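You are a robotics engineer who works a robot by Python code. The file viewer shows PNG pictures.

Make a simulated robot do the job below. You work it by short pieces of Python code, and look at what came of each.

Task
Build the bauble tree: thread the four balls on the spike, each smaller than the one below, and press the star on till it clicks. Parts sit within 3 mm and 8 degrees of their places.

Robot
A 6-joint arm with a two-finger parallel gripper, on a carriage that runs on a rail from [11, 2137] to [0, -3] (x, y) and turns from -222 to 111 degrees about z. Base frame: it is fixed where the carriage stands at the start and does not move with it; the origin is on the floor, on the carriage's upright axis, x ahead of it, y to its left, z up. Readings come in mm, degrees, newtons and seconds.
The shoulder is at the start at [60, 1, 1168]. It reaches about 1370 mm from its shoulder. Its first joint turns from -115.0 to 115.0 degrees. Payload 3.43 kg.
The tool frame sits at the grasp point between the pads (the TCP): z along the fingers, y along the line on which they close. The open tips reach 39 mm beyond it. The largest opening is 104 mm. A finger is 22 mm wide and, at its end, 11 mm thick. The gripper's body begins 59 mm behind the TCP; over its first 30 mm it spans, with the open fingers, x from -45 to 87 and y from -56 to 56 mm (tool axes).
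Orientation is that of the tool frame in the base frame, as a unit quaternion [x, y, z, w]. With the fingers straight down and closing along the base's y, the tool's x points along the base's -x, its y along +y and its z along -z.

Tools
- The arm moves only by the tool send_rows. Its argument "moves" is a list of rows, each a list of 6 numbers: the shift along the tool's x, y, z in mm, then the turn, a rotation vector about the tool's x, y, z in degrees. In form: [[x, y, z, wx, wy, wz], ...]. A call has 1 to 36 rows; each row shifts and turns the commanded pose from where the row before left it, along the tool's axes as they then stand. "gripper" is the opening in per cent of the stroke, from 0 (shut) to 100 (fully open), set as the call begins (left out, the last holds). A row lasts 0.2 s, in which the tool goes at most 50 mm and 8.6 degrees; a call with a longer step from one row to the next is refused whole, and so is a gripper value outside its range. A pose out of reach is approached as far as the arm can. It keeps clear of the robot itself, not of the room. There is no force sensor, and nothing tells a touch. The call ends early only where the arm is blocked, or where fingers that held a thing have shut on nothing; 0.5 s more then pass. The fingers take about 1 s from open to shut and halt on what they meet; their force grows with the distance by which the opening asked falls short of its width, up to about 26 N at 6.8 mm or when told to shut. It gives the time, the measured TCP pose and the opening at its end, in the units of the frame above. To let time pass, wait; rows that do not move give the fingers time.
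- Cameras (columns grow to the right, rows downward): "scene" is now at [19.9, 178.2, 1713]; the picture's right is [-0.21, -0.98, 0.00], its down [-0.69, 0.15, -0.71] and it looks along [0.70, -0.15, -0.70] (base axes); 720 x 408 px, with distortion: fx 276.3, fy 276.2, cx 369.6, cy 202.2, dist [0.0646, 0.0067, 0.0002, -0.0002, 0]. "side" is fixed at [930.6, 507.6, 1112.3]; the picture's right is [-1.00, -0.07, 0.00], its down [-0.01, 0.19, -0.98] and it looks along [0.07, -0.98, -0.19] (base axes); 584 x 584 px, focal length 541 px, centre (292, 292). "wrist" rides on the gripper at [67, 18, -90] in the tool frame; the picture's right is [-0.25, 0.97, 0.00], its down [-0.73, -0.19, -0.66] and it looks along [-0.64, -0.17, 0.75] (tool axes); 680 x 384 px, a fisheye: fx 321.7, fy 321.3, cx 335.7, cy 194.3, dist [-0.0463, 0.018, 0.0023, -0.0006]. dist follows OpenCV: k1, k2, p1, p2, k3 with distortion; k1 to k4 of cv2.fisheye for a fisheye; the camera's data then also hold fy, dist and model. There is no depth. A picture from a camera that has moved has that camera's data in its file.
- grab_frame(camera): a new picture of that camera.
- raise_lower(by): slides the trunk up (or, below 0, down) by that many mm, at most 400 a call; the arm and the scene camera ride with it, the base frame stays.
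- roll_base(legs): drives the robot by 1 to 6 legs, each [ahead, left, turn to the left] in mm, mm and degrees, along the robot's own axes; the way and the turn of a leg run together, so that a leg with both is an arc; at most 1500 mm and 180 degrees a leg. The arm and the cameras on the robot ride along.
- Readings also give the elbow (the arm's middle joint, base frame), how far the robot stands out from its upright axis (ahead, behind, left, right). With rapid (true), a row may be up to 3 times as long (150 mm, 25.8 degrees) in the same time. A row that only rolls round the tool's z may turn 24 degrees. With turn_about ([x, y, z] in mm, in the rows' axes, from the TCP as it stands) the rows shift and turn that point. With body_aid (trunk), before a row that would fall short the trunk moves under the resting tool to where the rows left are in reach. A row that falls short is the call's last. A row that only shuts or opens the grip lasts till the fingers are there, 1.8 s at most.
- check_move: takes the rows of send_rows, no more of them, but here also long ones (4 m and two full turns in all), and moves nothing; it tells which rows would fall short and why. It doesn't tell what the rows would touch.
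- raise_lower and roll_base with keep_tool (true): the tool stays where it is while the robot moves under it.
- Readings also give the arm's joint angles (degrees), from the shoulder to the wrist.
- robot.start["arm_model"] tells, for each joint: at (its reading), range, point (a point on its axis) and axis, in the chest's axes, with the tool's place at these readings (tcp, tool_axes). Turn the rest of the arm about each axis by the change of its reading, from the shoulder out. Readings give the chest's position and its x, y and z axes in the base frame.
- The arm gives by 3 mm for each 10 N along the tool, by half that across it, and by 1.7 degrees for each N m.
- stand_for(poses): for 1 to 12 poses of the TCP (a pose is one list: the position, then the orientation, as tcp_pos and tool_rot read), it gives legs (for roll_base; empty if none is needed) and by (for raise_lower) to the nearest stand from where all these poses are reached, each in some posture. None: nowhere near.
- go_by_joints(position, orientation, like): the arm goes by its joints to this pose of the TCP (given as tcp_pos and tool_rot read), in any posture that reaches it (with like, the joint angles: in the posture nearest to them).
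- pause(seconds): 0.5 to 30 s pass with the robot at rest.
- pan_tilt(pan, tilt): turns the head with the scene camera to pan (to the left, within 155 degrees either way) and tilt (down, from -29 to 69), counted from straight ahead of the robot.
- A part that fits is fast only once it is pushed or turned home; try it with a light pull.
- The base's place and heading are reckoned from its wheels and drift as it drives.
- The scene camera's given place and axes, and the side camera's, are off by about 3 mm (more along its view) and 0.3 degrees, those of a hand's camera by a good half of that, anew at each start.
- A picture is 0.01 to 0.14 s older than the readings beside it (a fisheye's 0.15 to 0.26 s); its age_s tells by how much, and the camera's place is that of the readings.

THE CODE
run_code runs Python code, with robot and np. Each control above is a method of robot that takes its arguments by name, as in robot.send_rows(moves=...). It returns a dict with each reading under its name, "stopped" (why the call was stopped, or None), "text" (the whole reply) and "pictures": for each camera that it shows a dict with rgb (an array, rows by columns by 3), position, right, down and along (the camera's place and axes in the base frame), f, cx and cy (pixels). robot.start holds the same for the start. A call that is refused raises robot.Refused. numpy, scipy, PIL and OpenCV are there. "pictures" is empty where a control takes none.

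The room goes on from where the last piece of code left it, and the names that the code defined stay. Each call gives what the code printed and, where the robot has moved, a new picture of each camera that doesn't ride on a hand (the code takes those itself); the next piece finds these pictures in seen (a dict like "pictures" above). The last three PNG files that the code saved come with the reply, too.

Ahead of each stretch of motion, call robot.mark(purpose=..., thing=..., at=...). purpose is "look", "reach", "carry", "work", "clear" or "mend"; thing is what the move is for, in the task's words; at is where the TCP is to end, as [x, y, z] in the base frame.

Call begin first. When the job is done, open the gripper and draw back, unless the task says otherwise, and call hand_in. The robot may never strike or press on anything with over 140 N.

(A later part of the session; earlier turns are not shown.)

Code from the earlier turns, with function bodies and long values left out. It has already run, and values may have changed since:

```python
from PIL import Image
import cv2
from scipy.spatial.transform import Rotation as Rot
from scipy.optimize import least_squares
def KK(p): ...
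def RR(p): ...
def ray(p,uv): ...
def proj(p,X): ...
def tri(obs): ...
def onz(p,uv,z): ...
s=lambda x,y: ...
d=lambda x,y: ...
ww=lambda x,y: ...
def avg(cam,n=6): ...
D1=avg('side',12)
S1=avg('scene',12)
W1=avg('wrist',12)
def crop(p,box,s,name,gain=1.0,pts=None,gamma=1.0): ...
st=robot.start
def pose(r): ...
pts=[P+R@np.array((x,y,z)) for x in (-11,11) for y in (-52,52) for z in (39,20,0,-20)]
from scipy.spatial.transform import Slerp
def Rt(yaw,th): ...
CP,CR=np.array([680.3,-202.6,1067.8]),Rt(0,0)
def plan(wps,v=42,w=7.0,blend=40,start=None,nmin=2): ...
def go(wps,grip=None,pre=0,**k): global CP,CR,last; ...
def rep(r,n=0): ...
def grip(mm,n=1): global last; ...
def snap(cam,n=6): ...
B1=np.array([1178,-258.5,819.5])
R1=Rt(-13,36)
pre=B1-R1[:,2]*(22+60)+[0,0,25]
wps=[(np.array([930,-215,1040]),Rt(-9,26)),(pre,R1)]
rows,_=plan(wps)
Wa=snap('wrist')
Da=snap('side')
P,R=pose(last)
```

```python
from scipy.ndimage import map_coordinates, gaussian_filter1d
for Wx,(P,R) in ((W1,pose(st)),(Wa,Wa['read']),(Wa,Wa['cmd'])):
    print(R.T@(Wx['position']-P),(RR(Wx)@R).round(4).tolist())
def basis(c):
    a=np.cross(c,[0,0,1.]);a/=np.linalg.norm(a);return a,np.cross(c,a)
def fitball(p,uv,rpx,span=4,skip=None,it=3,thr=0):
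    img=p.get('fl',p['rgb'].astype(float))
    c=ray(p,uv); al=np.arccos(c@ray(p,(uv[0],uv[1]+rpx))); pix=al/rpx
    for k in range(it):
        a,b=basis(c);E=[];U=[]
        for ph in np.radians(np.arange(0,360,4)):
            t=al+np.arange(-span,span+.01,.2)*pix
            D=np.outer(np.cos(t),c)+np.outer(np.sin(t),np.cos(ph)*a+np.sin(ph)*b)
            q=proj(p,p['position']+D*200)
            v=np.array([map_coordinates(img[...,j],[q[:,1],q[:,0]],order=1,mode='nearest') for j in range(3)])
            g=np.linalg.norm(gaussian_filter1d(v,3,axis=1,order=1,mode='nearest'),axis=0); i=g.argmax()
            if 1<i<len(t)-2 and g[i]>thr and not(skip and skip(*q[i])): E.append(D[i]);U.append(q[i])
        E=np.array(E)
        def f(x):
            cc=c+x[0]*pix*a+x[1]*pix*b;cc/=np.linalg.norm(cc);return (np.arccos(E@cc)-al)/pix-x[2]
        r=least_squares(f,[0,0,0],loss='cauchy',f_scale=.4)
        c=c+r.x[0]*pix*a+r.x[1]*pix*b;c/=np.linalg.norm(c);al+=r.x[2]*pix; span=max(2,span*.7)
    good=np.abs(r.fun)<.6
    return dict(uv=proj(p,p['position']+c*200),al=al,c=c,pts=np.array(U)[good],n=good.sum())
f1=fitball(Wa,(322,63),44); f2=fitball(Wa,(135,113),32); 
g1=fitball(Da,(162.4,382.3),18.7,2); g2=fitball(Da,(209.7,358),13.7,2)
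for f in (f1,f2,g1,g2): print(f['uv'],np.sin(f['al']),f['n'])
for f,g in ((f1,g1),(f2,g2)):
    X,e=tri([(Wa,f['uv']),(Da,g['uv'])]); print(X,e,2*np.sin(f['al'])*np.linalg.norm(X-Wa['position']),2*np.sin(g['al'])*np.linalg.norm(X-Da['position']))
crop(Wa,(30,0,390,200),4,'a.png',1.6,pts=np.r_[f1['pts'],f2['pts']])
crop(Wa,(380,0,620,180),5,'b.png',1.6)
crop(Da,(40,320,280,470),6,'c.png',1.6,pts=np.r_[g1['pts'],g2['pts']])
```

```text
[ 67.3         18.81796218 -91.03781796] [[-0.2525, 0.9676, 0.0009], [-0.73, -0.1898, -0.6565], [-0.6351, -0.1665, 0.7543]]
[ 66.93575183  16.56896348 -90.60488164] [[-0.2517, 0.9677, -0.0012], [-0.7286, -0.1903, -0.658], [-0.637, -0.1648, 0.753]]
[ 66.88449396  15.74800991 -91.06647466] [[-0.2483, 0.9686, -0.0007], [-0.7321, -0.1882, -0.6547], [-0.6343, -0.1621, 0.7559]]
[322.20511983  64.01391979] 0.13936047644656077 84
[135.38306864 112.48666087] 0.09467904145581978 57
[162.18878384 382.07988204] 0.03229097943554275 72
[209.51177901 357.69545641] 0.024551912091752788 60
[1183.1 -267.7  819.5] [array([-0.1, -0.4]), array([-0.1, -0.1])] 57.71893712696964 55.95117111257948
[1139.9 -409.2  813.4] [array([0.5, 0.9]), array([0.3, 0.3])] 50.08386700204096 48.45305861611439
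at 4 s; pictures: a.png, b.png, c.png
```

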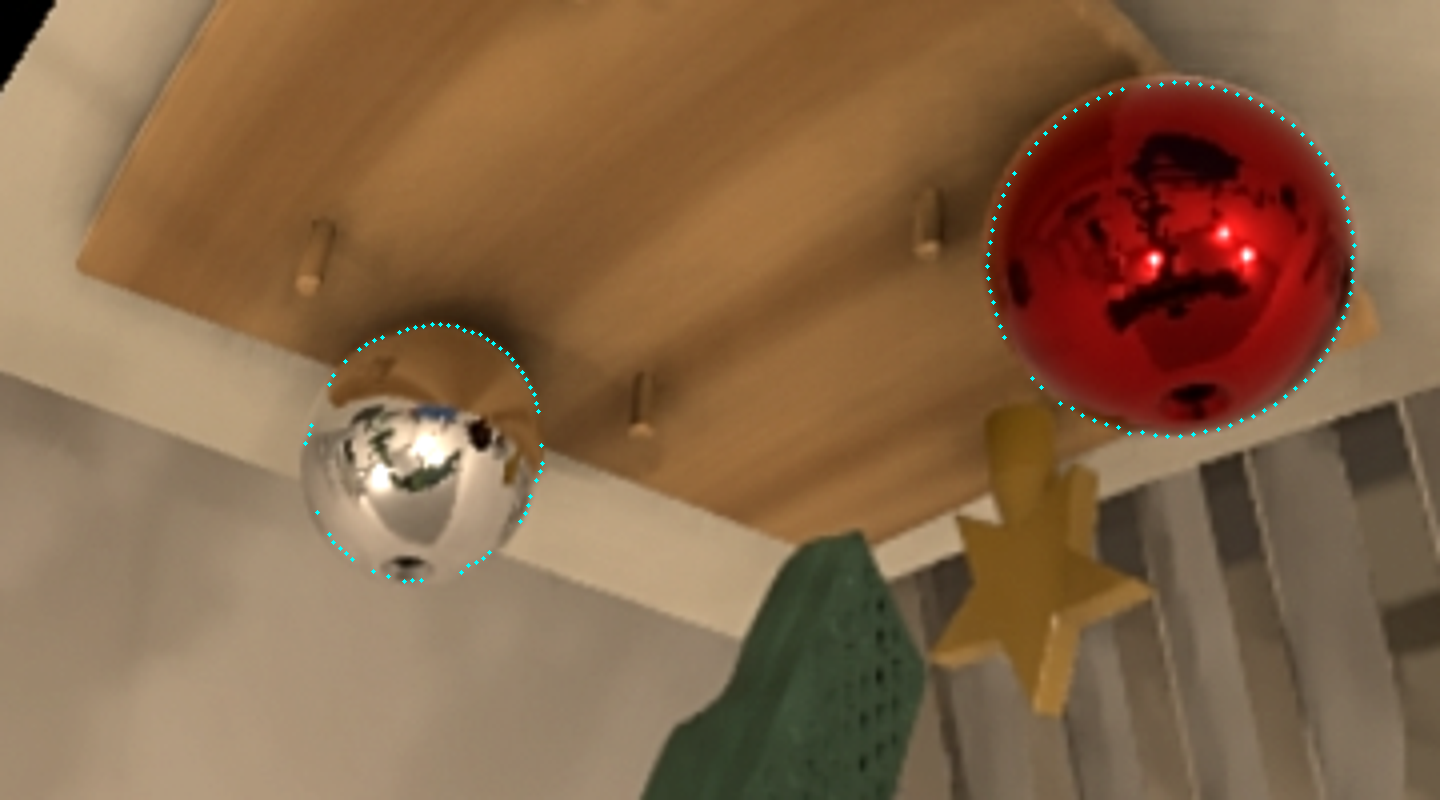

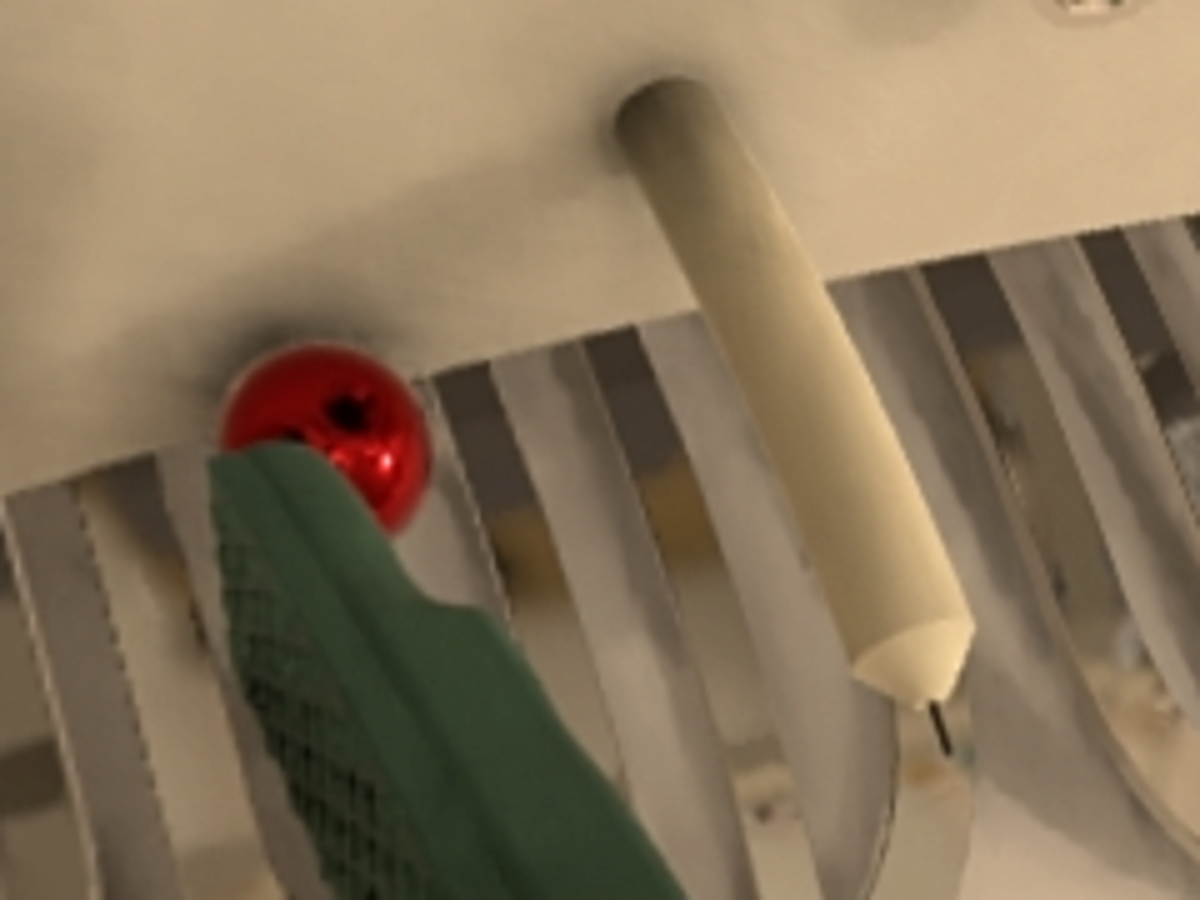

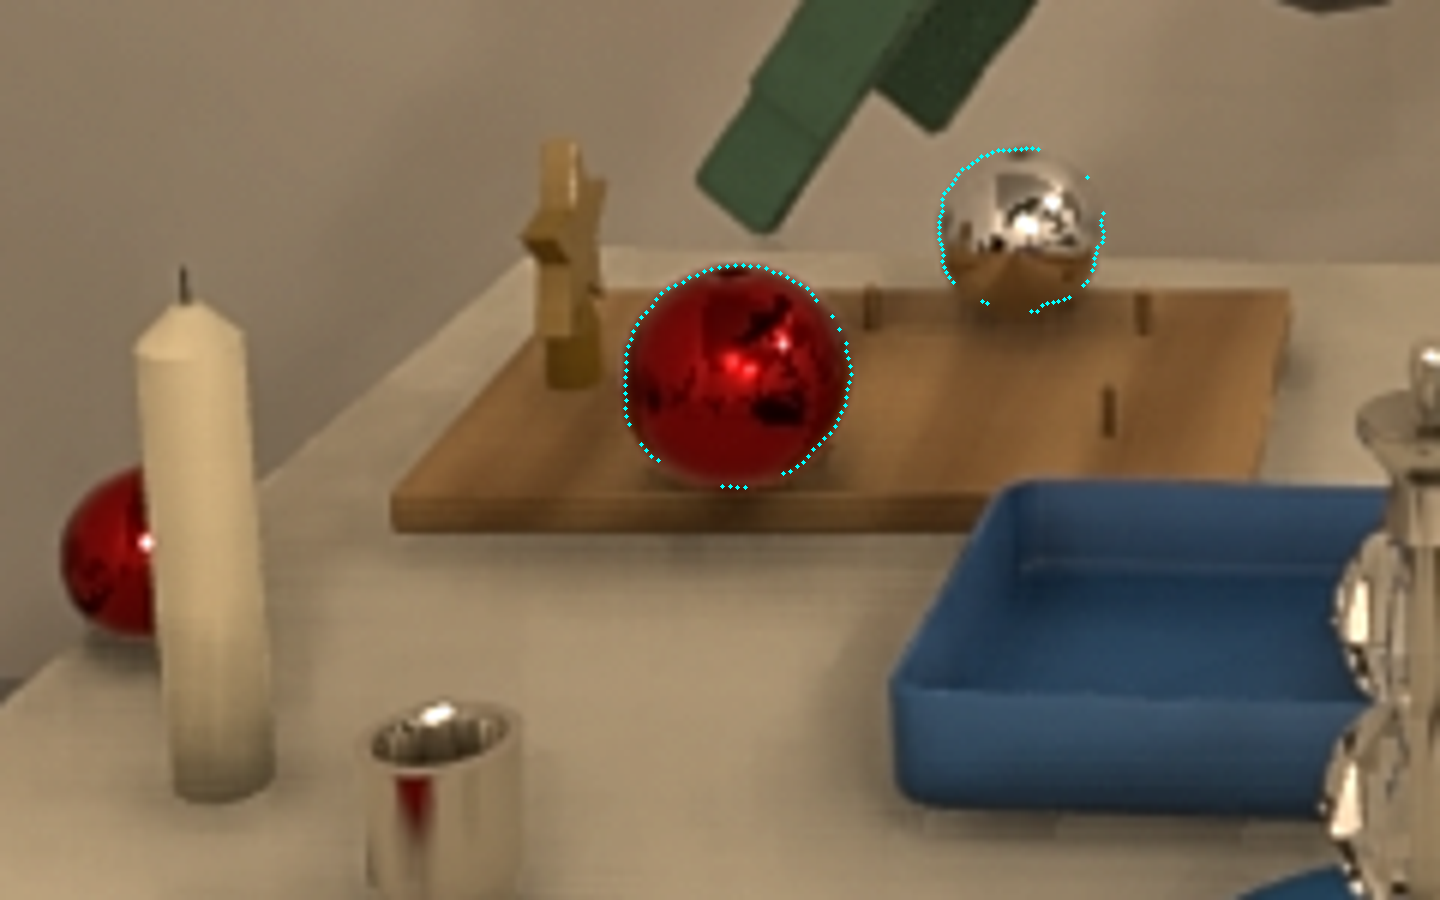

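```python
a=np.vstack([np.hstack([crop(W,(150,120,280,300),4,None,2.2,gamma=.8),crop(W,(410,75,540,255),4,None,2.2,gamma=.8)]) for W in (W1,Wa)])
Image.fromarray(a[:720]).resize((1560,1080),Image.BICUBIC).save('a.png');Image.fromarray(a[720:]).resize((1560,1080),Image.BICUBIC).save('b.png')
crop(Da,(150,170,310,370),6,'c.png',1.9)
```

```text
at 4 s; pictures: a.png, b.png, c.png
```

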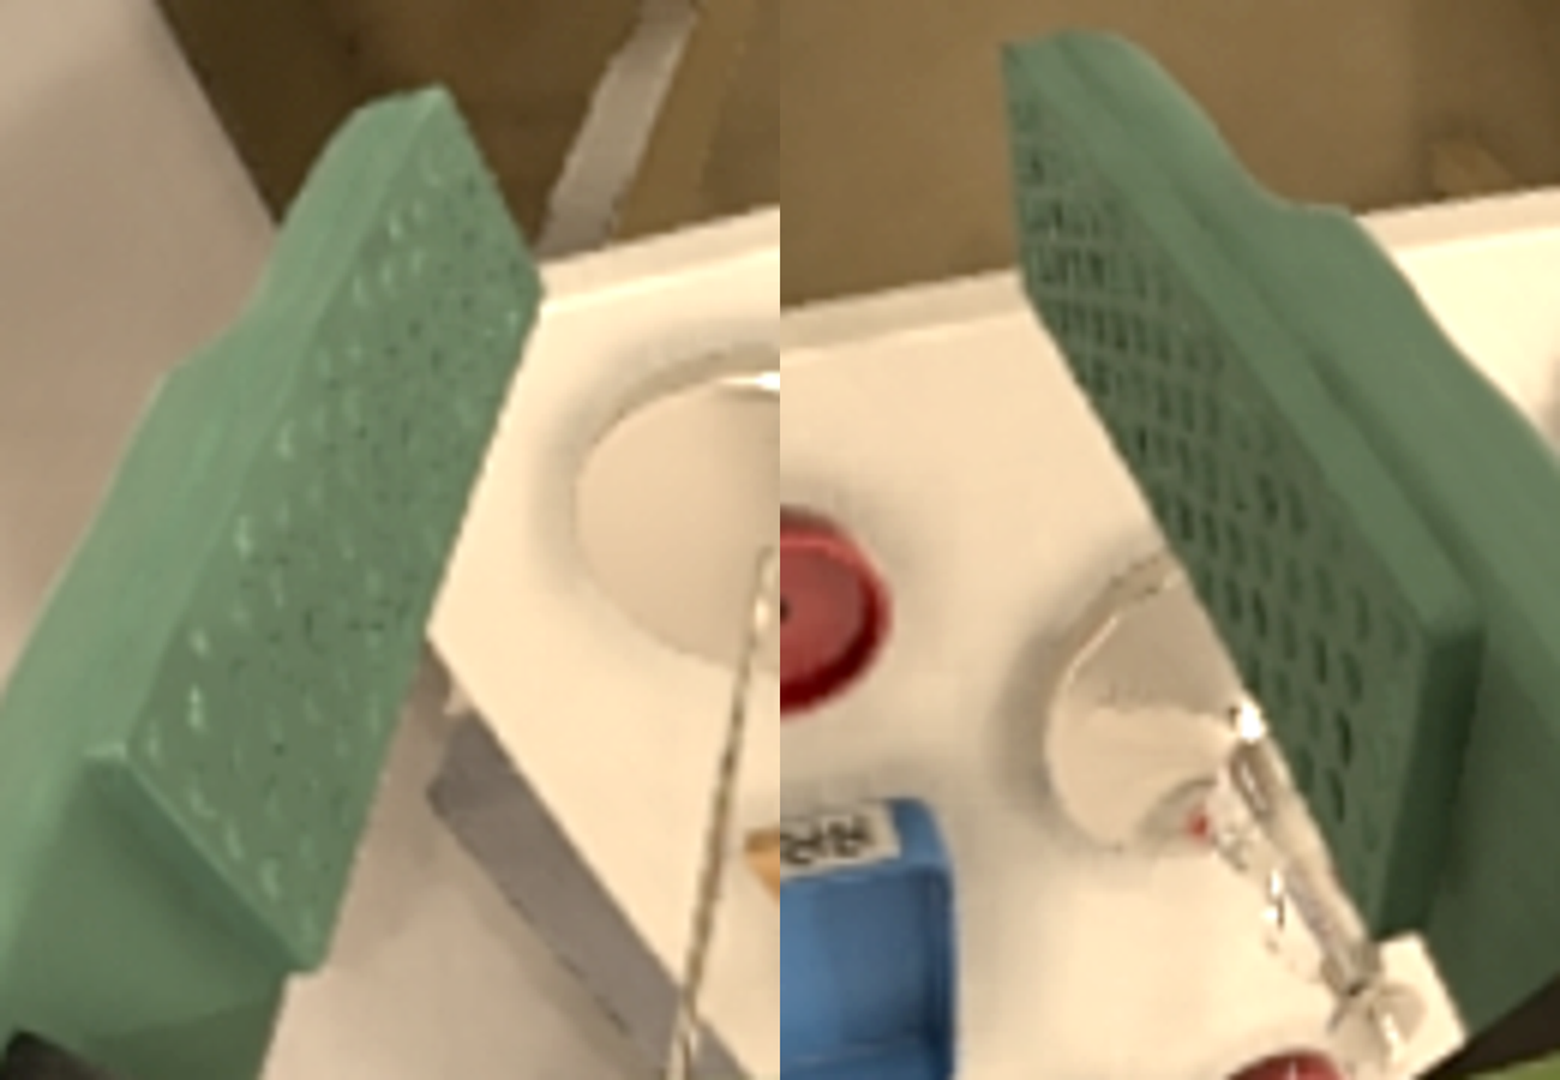

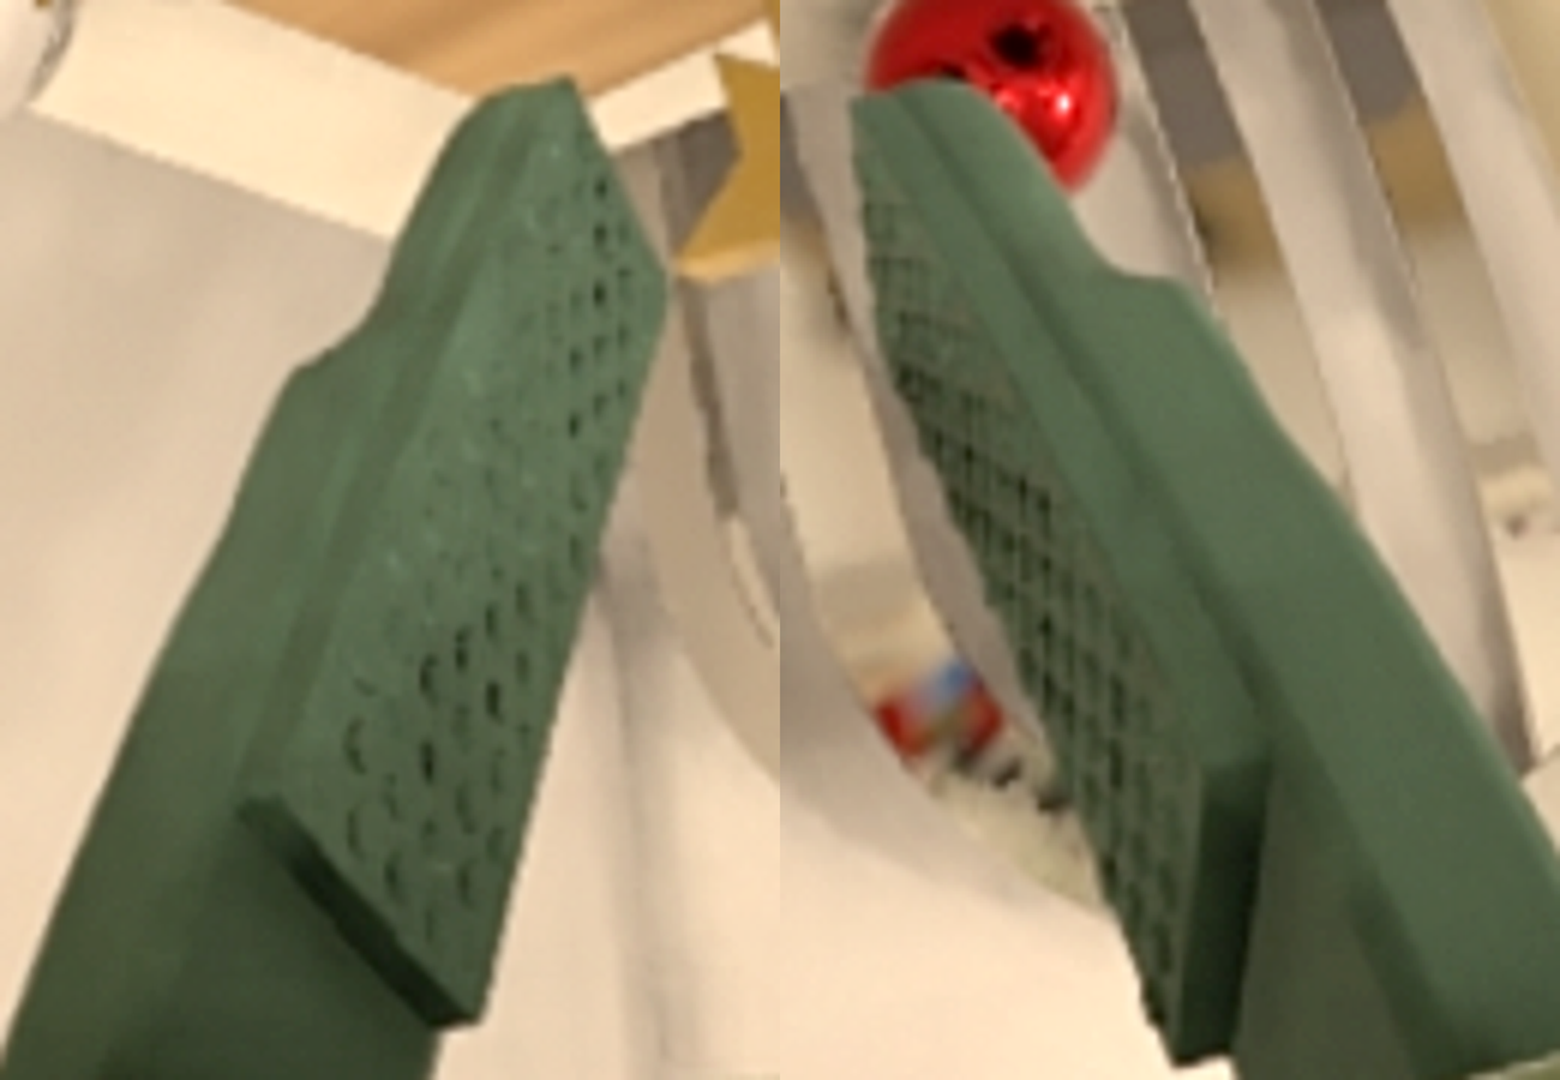

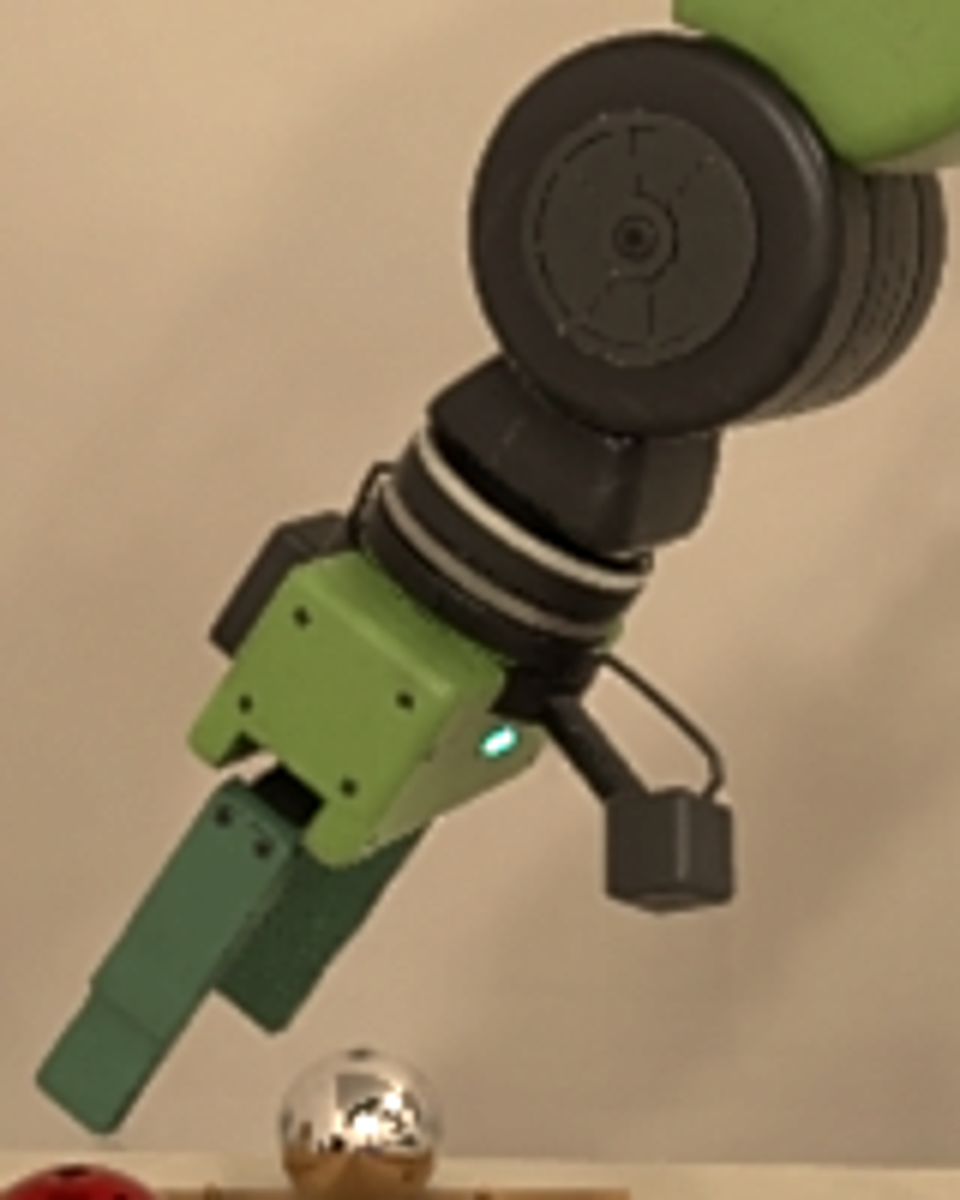

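```python
def cz(box,s): return lambda x,y:np.array([box[0]+x/s-.5,box[1]+y/s-.5])
L=cz((150,120),6); Rr=lambda x,y:cz((410,75),6)(x-780,y)
M0=Rot.from_matrix(np.array([[-0.2515,0.9678,0],[-0.73,-0.1897,-0.6566],[-0.6355,-0.165,0.7543]])).as_matrix(); C0=np.array([67.0,17.6,-90.5])
def mid(a,b): return (a[0]+b[0])/2,Rot.from_matrix([a[1],b[1]]).mean().as_matrix()
def campose(W):
    R=Rot.from_matrix(RR(W).T@M0).as_matrix(); return W['position']-R@C0,R
V={'0':mid(pose(st),campose(W1)),'a':mid(Wa['read'],campose(Wa))}
# finger obs: view,cam,width,(sx,sy,tip?),uv
FO=[('0','w',104.1,(1,-1,1),L(440,82)),('0','w',104.1,(-1,-1,1),L(545,285)),('0','w',104.1,(1,-1,0),L(125,752)),('0','w',104.1,(-1,-1,0),L(320,972)),
('0','w',104.1,(1,1,1),Rr(1000,43)),('0','w',104.1,(-1,1,1),Rr(1024,295)),('0','w',104.1,(1,1,0),Rr(1422,640)),('0','w',104.1,(-1,1,0),Rr(1372,945)),
('a','w',78,(1,-1,1),L(568,74)),('a','w',78,(-1,-1,1),L(670,285)),('a','w',78,(1,-1,0),L(278,795)),('a','w',78,(-1,-1,0),L(480,1022)),
('a','w',78,(1,1,1),Rr(850,98)),('a','w',78,(-1,1,1),Rr(878,350)),('a','w',78,(1,1,0),Rr(1205,768)),('a','w',78,(-1,1,0),Rr(1173,1066))]
c0=cz((470,0),5); ca=cz((150,170),6)
FO+=[('0','d',104.1,(-1,-1,1),c0(141,1243)),('0','d',104.1,(1,-1,1),c0(229,1246)),('0','d',104.1,(-1,1,1),c0(291,1294)),('a','d',78,(1,-1,1),ca(273,1036)),]
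SO=[('0',(-1,0),c0(323,674)),('0',(1,0),c0(459,673)),('0',(-1,1),c0(314,784)),('0',(1,1),c0(449,784)),
('a',(-1,0),ca(301,616)),('a',(1,0),ca(404,699)),('a',(-1,1),ca(245,704)),('a',(1,1),ca(348,787))]
wa=cz((30,0),4);wb=cz((380,0),5);dc=cz((40,320),6);da=cz((110,330),10);db=cz((280,250),7);w0=cz((230,150),7)
PO={'b1':[('a',f1['uv']),('d',g1['uv'])],'b2':[('a',f2['uv']),('d',g2['uv'])],
'h1':[('a',wa(1191,397)),('d',da(520,352))],'h2':[('a',wa(407,568)),('d',da(998,155))],
'wick':[('a',wb(949,756)),('d',dc(184,266))],'pegA':[('a',wa(309,284)),('d',da(1206,392))],'pegB':[('a',wa(641,431)),('d',da(752,378))],
'bc_fr':[('a',wa(76,267)),('d',da(1450,383)),('0',w0(310,787))],'bc_nl':[('a',wa(1381,337)),('d',dc(391,492))],
'startop':[('a',wa(1047,715)),('d',da(233,130))],'starL':[('a',wa(1146,593)),('d',da(203,296))],
'b4':[('0',w0(746,229)),('d',db(490,1084))],'h4':[('0',w0(745,268)),('d',db(489,1015))],'sb':[('0',w0(338,428)),('d',db(333,893))]}
def camW(x,v):
    P,R=V[v]; dv=x['v'][v]; R=Rot.from_rotvec(np.radians(dv[3:])).as_matrix()@R; P=P+dv[:3]
    q={k:W1[k] for k in ('f','fy','cx','cy','dist','model')}
    M=M0@Rot.from_rotvec(np.radians(x['w'][3:])).as_matrix().T@R.T
    q.update(position=P+R@(C0+x['w'][:3]),right=M[0],down=M[1],along=M[2]); return q,P,R
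def camD(x):
    q={k:D1[k] for k in ('f','cx','cy')}; M=RR(D1)@Rot.from_rotvec(np.radians(x['d'][3:])).as_matrix().T
    q.update(position=D1['position']+x['d'][:3],right=M[0],down=M[1],along=M[2]); return q
EXTRA=[]
def BA(verbose=True):
    vs=list(V);ps=list(PO)
    def un(z): return dict(d=z[:6],w=z[6:12],f=z[12:16],s=z[16:20],v={v:z[20+6*i:26+6*i] for i,v in enumerate(vs)},p={k:z[20+6*len(vs)+3*i:23+6*len(vs)+3*i] for i,k in enumerate(ps)})
    z0=np.r_[np.zeros(12),11,39,-32,0,15,70,-76,-100,np.zeros(6*len(vs)+3*len(ps))]
    x=un(z0)
    for k in ps: x['p'][k][:]=tri([(camD(x) if v=='d' else camW(x,v)[0],uv) for v,uv in PO[k]])[0]
    def f(z,det=False):
        x=un(z);D=camD(x);W={v:camW(x,v) for v in vs};o={}
        o['pr']=np.r_[x['d']/[3,5,3,.3,.3,.3],x['w']/[1.7,1.7,1.7,.2,.2,.2],(x['f']-[11,39,-32,0])/[.5,.7,5,.7],(x['s']-[15,70,-76,-100])/10]
        for v in vs:o['v'+v]=x['v'][v]/[.4,.5,.4,.12,.12,.12]
        o['fing']=np.concatenate([(proj(W[v][0] if c=='w' else D,W[v][1]+W[v][2]@np.array([a*x['f'][0],b*(w/2+x['f'][3]),x['f'][1] if t else x['f'][2]]))-uv)/.5 for v,c,w,(a,b,t),uv in FO])
        o['scr']=np.concatenate([(proj(D,W[v][1]+W[v][2]@np.array([a*x['s'][0],x['s'][1],x['s'][2] if t else x['s'][3]]))-uv)/.25 for v,(a,t),uv in SO])
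        for k in ps:o[k]=np.concatenate([(proj(D if v=='d' else W[v][0],x['p'][k])-uv)/(.3 if v=='d' else .5) for v,uv in PO[k]])
        for i,e in enumerate(EXTRA): o['e%d'%i]=np.atleast_1d(e(x,D,W))
        return o if det else np.concatenate(list(o.values()))
    r=least_squares(f,z0,loss='soft_l1',f_scale=1.5); x=un(r.x);o=f(r.x,True)
    sd=un(np.sqrt(np.diag(np.linalg.inv(r.jac.T@r.jac))))
    if verbose:
        for k in 'dwfs':print(k,x[k].round(2))
        for v in vs:print(v,x['v'][v].round(2))
        print('fing',np.abs(o['fing']).max().round(1),'scr',np.abs(o['scr']).max().round(1),[o['e%d'%i].round(1) for i in range(len(EXTRA))])
        for k in ps:print(k,x['p'][k].round(1),'sd',sd['p'][k].round(1),o[k].round(1))
    return x
X=BA()
for k,f,g in (('b1',f1,g1),('b2',f2,g2)):
    print(2*np.sin(f['al'])*np.linalg.norm(X['p'][k]-camW(X,'a')[0]['position']),2*np.sin(g['al'])*np.linalg.norm(X['p'][k]-camD(X)['position']))
print(V['a'][0]-CP)
```

```text
d [ 2.22 -0.43 -0.6   0.06 -0.08 -0.44]
w [ 3.91  0.31 -1.63 -0.3  -0.01 -0.04]
f [ 11.16  39.3  -32.46   2.87]
s [  14.97   54.88  -78.56 -103.09]
0 [-0.09  0.11  0.13  0.02 -0.01  0.01]
a [ 0.05 -0.1  -0.12 -0.01 -0.05  0.17]
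fing 17.3 scr 1.2 []
b1 [1177.8 -264.2  820.1] sd [1.3 0.8 1.1] [0.1 0.2 0.2 0.3]
b2 [1133.2 -399.9  815.7] sd [1.5 2.6 1.7] [0.4 0.7 0.8 0.8]
h1 [1177.5 -264.6  846.9] sd [1.3 0.8 1.1] [0.2 1.1 0.8 2. ]
h2 [1133.8 -402.5  838.6] sd [1.5 2.6 1.5] [0.1 0.2 0.1 0.2]
wick [1246.4 -117.5  897. ] sd [1.4 1.1 0.9] [0.  0.4 0.1 0.4]
pegA [1095. -387.  801.] sd [1.2 2.2 1.7] [0.1 0.  0.1 0. ]
pegB [1173.6 -380.2  804.5] sd [1.5 1.8 1.5] [-0.1 -0.1 -0.1 -0.1]
bc_fr [1056.3 -422.2  791.5] sd [1.1 1.9 1.6] [ 0.9  0.2  0.9 -0.3 -0.1 -0.5]
bc_nl [1264.5 -251.5  792.1] sd [1.6 1.1 1.2] [-0.  -0.1 -0.1 -0.1]
startop [1245.9 -333.6  862.2] sd [1.6 1.3 1.1] [-0.1 -0.9 -0.2 -1.1]
starL [1242.1 -305.5  844.2] sd [1.6 1.1 1.4] [-0.2 -2.1 -0.5 -3.7]
b4 [ 893.2 -255.9  794.5] sd [0.7 1.4 1.3] [ 0.1 -1.7 -0.5 -0.5]
h4 [ 893.3 -256.3  809.5] sd [0.7 1.3 1.3] [-0.1  0.6  0.2  0.2]
sb [ 925.7 -359.8  798.5] sd [0.9 1.7 1.4] [-0.1  1.8  0.5  0.6]
56.9544397964633 55.558472107155936
48.3875242701709 47.87564742369061
[-0.51455037 -0.93292988  0.13095602]
at 4 s; pictures: none, as the robot has not moved
```

```python
def BA(verbose=True,show=None):
    vs=list(V);ps=list(PO); ws=sorted({f[2] for f in FO if f[2]<104}); n0=20+len(ws)
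    def un(z): return dict(d=z[:6],w=z[6:12],f=z[12:16],s=z[16:20],z=z[20:n0],v={v:z[n0+6*i:n0+6+6*i] for i,v in enumerate(vs)},p={k:z[n0+6*len(vs)+3*i:n0+3+6*len(vs)+3*i] for i,k in enumerate(ps)})
    z0=np.r_[np.zeros(12),11,39,-32,0,15,55,-76,-100,np.zeros(len(ws)+6*len(vs)+3*len(ps))]
    x=un(z0)
    for k in ps: x['p'][k][:]=tri([(camD(x) if v=='d' else camW(x,v)[0],uv) for v,uv in PO[k]])[0]
    def f(z,det=False):
        x=un(z);D=camD(x);W={v:camW(x,v) for v in vs};o={}; dz=dict(zip(ws,x['z']))
        o['pr']=np.r_[x['d']/[3,5,3,.3,.3,.3],x['w']/[1.7,1.7,1.7,.2,.2,.2],(x['f']-[11,39,-32,0])/[.5,.7,5,.7],(x['s']-[15,55,-76,-100])/10,x['z']/20]
        for v in vs:o['v'+v]=x['v'][v]/[.4,.5,.4,.12,.12,.12]
        o['fing']=np.concatenate([(proj(W[v][0] if c=='w' else D,W[v][1]+W[v][2]@np.array([a*x['f'][0],b*(w/2+x['f'][3]),dz.get(w,0)+(x['f'][1] if t else x['f'][2])]))-uv)/.5 for v,c,w,(a,b,t),uv in FO])
        o['scr']=np.concatenate([(proj(D,W[v][1]+W[v][2]@np.array([a*x['s'][0],x['s'][1],x['s'][2] if t else x['s'][3]]))-uv)/.25 for v,(a,t),uv in SO])
        for k in ps:o[k]=np.concatenate([(proj(D if v=='d' else W[v][0],x['p'][k])-uv)/(.3 if v=='d' else .5) for v,uv in PO[k]])
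        for i,e in enumerate(EXTRA): o['e%d'%i]=np.atleast_1d(e(x,D,W))
        return o if det else np.concatenate(list(o.values()))
    r=least_squares(f,z0,loss='soft_l1',f_scale=1.5,max_nfev=25); x=un(r.x);o=f(r.x,True)
    sd=un(np.sqrt(np.diag(np.linalg.inv(r.jac.T@r.jac))))
    if verbose:
        for k in 'dwfsz':print(k,x[k].round(2))
        for v in vs:print(v,x['v'][v].round(2))
        print('fing',np.abs(o['fing']).max().round(1),'scr',np.abs(o['scr']).max().round(1),[o['e%d'%i].round(1) for i in range(len(EXTRA))])
        for k in (show or ps):print(k,x['p'][k].round(1),'sd',sd['p'][k].round(1),o[k].round(1))
    x['o']=o
    return x
X=BA(); print(X['o']['fing'].reshape(-1,2).round(1).tolist())
for k,f,g in (('b1',f1,g1),('b2',f2,g2)):
    print(2*np.sin(f['al'])*np.linalg.norm(X['p'][k]-camW(X,'a')[0]['position']),2*np.sin(g['al'])*np.linalg.norm(X['p'][k]-camD(X)['position']))
```

```text
d [ 0.45  0.32 -1.75 -0.09 -0.18 -0.29]
w [ 1.56 -0.18  0.21 -0.12 -0.07 -0.16]
f [ 10.62  38.97 -30.7    1.13]
s [  14.97   55.51  -78.98 -103.52]
z [-4.79]
0 [-0.04 -0.01 -0.05 -0.04 -0.    0.03]
a [0.03 0.01 0.08 0.1  0.09 0.01]
fing 3.4 scr 0.9 []
b1 [1179.3 -265.3  821. ] sd [1.1 0.8 1. ] [-0.1 -0.2 -0.2 -0.2]
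b2 [1134.4 -399.7  817.3] sd [1.3 2.3 1.5] [0.4 0.6 0.7 0.7]
h1 [1178.7 -265.5  847.9] sd [1.1 0.7 0.9] [0.2 0.9 0.7 1.5]
h2 [1134.9 -401.8  840.2] sd [1.3 2.4 1.4] [0.1 0.1 0.1 0.2]
wick [1248.2 -119.6  897. ] sd [1.1 0.9 0.8] [0.  0.3 0.1 0.3]
pegA [1096.5 -387.2  802.4] sd [1.  2.  1.5] [-0.3 -0.3 -0.5 -0.2]
pegB [1175.  -380.7  805.6] sd [1.3 1.6 1.3] [-0.  -0.1 -0.1 -0.1]
bc_fr [1057.9 -422.5  792.8] sd [0.9 1.7 1.4] [ 0.4 -0.1  0.3 -0.3 -0.2 -0.1]
bc_nl [1266.4 -253.2  792.4] sd [1.3 0.9 1. ] [-0.  -0.1 -0.1 -0.1]
startop [1247.5 -334.7  862.8] sd [1.4 1.1 1. ] [-0.  -0.4 -0.1 -0.5]
starL [1243.7 -306.8  844.7] sd [1.3 1.  1.2] [-0.2 -2.  -0.5 -3.2]
b4 [ 894.  -256.8  795. ] sd [0.7 1.2 1.2] [ 0.1 -2.4 -0.6 -0.6]
h4 [ 894.1 -257.2  810.1] sd [0.6 1.2 1.1] [-0.   0.1  0.   0. ]
sb [ 926.7 -360.1  799.6] sd [0.8 1.5 1.3] [-0.1  1.6  0.5  0.6]
[[0.7, 0.9], [0.0, 0.9], [-0.8, -0.2], [-0.7, -0.1], [0.5, 1.1], [-0.7, -1.8], [1.2, -0.6], [-0.7, -0.1], [0.5, -0.5], [0.3, 0.9], [0.8, -0.1], [-0.4, 0.8], [-0.2, 0.2], [0.8, -0.7], [-0.4, -0.6], [-0.5, 1.0], [3.4, 0.6], [-0.4, -0.5], [-0.7, 0.0], [-0.6, 0.8]]
56.586652978216655 55.68127713947315
47.99494453703416 47.890861512781186
at 4 s; pictures: none, as the robot has not moved
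```

```python
CP=CP+np.array([-.4,-.7,0.1])
B1=np.array([1179.3,-265.3,820.7]); R1=Rt(-13.4,36); g=17
robot.mark(purpose='reach',thing='largest ball',at=list(B1-R1[:,2]*g))
go([(B1-R1[:,2]*g,R1)],grip=68,v=25)
Wb=snap('wrist');Db=snap('side')
def addview(n,W):
    a=mid(W['read'],campose(W)); c=W['cmd']
    V[n]=((2*a[0]+c[0])/3,Rot.from_matrix([a[1],a[1],c[1]]).mean().as_matrix())
    print('view',n,'read-cmd',(W['read'][0]-c[0]).round(1),'cam-cmd',(campose(W)[0]-c[0]).round(1),np.degrees(Rot.from_matrix(campose(W)[1]@c[1].T).as_rotvec()).round(2))
def toolcam(W=None):
    q={k:W1[k] for k in ('f','fy','cx','cy','dist','model')}
    M=M0@Rot.from_rotvec(np.radians(X['w'][3:])).as_matrix().T
    q.update(position=C0+X['w'][:3],right=M[0],down=M[1],along=M[2])
    if W is not None: q.update(rgb=W['rgb'],fl=W['fl'])
    return q
def inhand(W,c,dia,span=6,**k):
    T=toolcam(W); c=np.array(c,float); uv=proj(T,c); r=321*np.arcsin(dia/2/np.linalg.norm(c-T['position']))
    f=fitball(T,uv,r,span,**k); f['X']=T['position']+f['c']*dia/2/np.sin(f['al'])
    print('ball in tool',f['X'].round(2),'n',f['n'],'uv',f['uv'].round(2),'sin',round(np.sin(f['al']),5)); return f
addview('b',Wb)
fb=inhand(Wb,(0,0,g),56.5)
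crop(Wb,(0,0,680,384),2,'a.png',1.5,pts=fb['pts'])
crop(Db,(40,220,340,440),4,'b.png',1.6)
```

```text
6 rows stopped None cmd [1169.6 -263.   834.5] err [ 1.  -0.7  3.2] roterr [-0.25  0.25  0.14] w 67.5 chest [-1.5, 1.1, 1168.2] q [13.4, 73.2, 0.0, 64.8, -0.8, 6.1, 0.6]
view b read-cmd [ 1.  -0.7  3.2] cam-cmd [ 2.4 -0.7  4.5] [-0.19  0.19  0.15]
ball in tool [ 4.93  0.89 14.5 ] n 30 uv [334.6  144.02] sin 0.22837
at 5 s; pictures: scene, side, a.png, b.png
```

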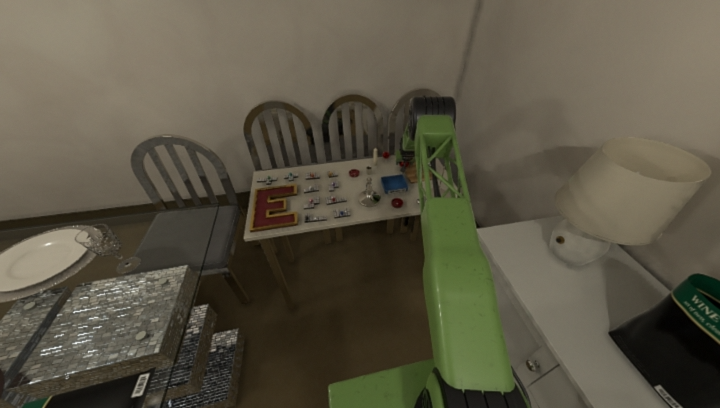

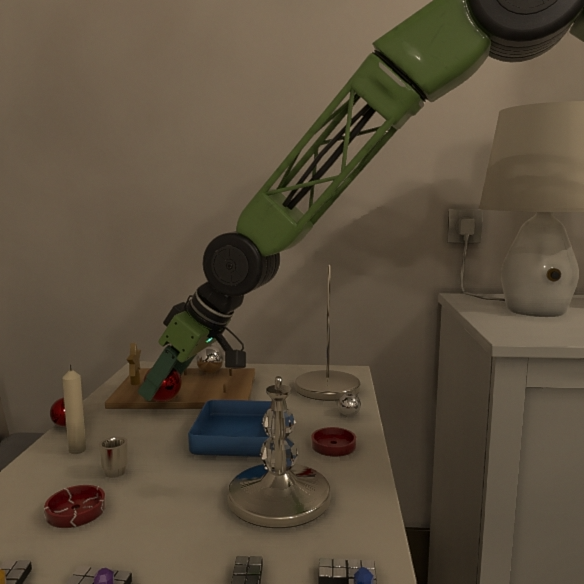

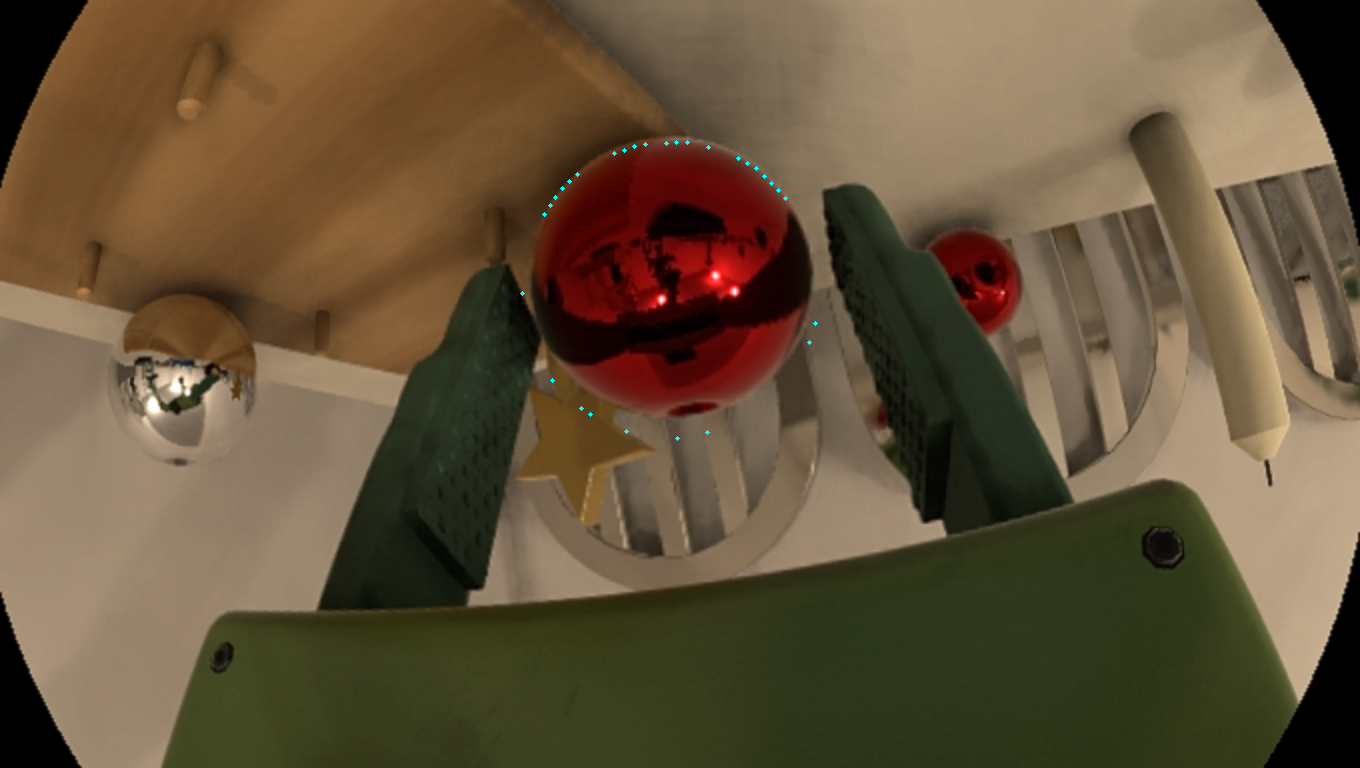

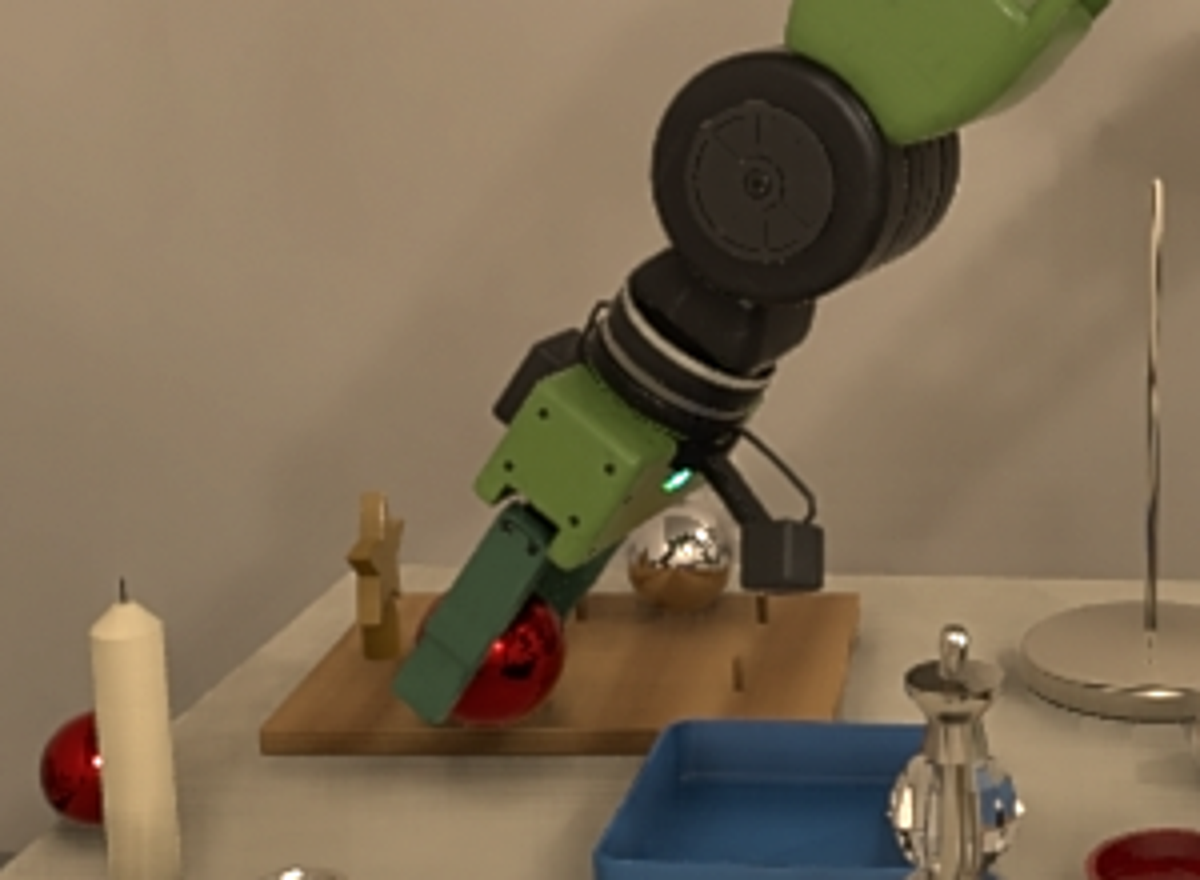

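```python
r=robot.grab_frame(camera='wrist'); print({k:v for k,v in r.items() if k!='pictures'}, r['pictures']['wrist']['position'],Wb['position'])
print(last['text'])
r=robot.check_move(moves=[[0]*6]); print({k:v for k,v in r.items() if k!='pictures'})
Wb=snap('wrist');Db=snap('side')
fb=inhand(Wb,(5,0,20),56.5)
am=st['arm_model']
def FK(q,chest=None):
    T=np.eye(4); pts=[]
    for i in range(7):
        pts.append((T@np.r_[am['point'][i],1])[:3])
        if i==2: continue
        Rj=Rot.from_rotvec(np.array(am['axis'][i])*np.radians(q[i]-am['at'][i])).as_matrix(); pj=np.array(am['point'][i])
        A=np.eye(4);A[:3,:3]=Rj;A[:3,3]=pj-Rj@pj;T=T@A
    c=np.array(chest if chest is not None else last['chest position'])
    return (T@np.r_[am['tcp'],1])[:3]+c,T[:3,:3]@np.array(am['tool_axes']).T,np.array(pts)+c
print(FK(last['joint angles'])[0],last['tcp_pos'])
crop(Wb,(30,0,430,280),3.5,'a.png',1.7,pts=fb['pts'])
crop(Wb,(400,40,680,280),4,'b.png',1.7)
crop(Db,(130,290,260,410),8,'c.png',1.9)
```

```text
{'stopped': None, 'text': 'taken', 'taken': ''} [1071.6 -221.8  873. ] [1071.6 -221.8  873. ]
clock: 5.1
tcp_pos: [1170.6, -263.7, 837.7]
tool_rot: [0.109, 0.945, -0.038, 0.305]
width: 67.5
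joint angles: [13.4, 73.2, 0.0, 64.8, -0.8, 6.1, 0.6]
elbow: [717.2, -155.9, 1323.8]
joints allow a turn about the tool's z of: [180.0, -180.0]
trunk travel left (down, up): [-783.0, 207.0]
robot x, y, heading: [-3.6, 2.9, -0.0]
stands out: [1207.0, 247.0, 2367.0, 316.0]
chest position: [-1.5, 1.1, 1168.2]
chest axes: [[1.0, 0.0001, 0.0005], [-0.0001, 1.0, -0.0001], [-0.0005, 0.0001, 1.0]]
head pan, tilt: [-12.0, 44.5]
{'stopped': None, 'text': 'every row is in reach', 'every row is in reach': ''}
ball in tool [ 3.66  0.56 21.52] n 50 uv [334.59 137.6 ] sin 0.21668
[1169.3840727  -263.8883288   838.80418213] [1170.6, -263.7, 837.7]
at 5 s; pictures: scene, side, a.png, b.png, c.png
```

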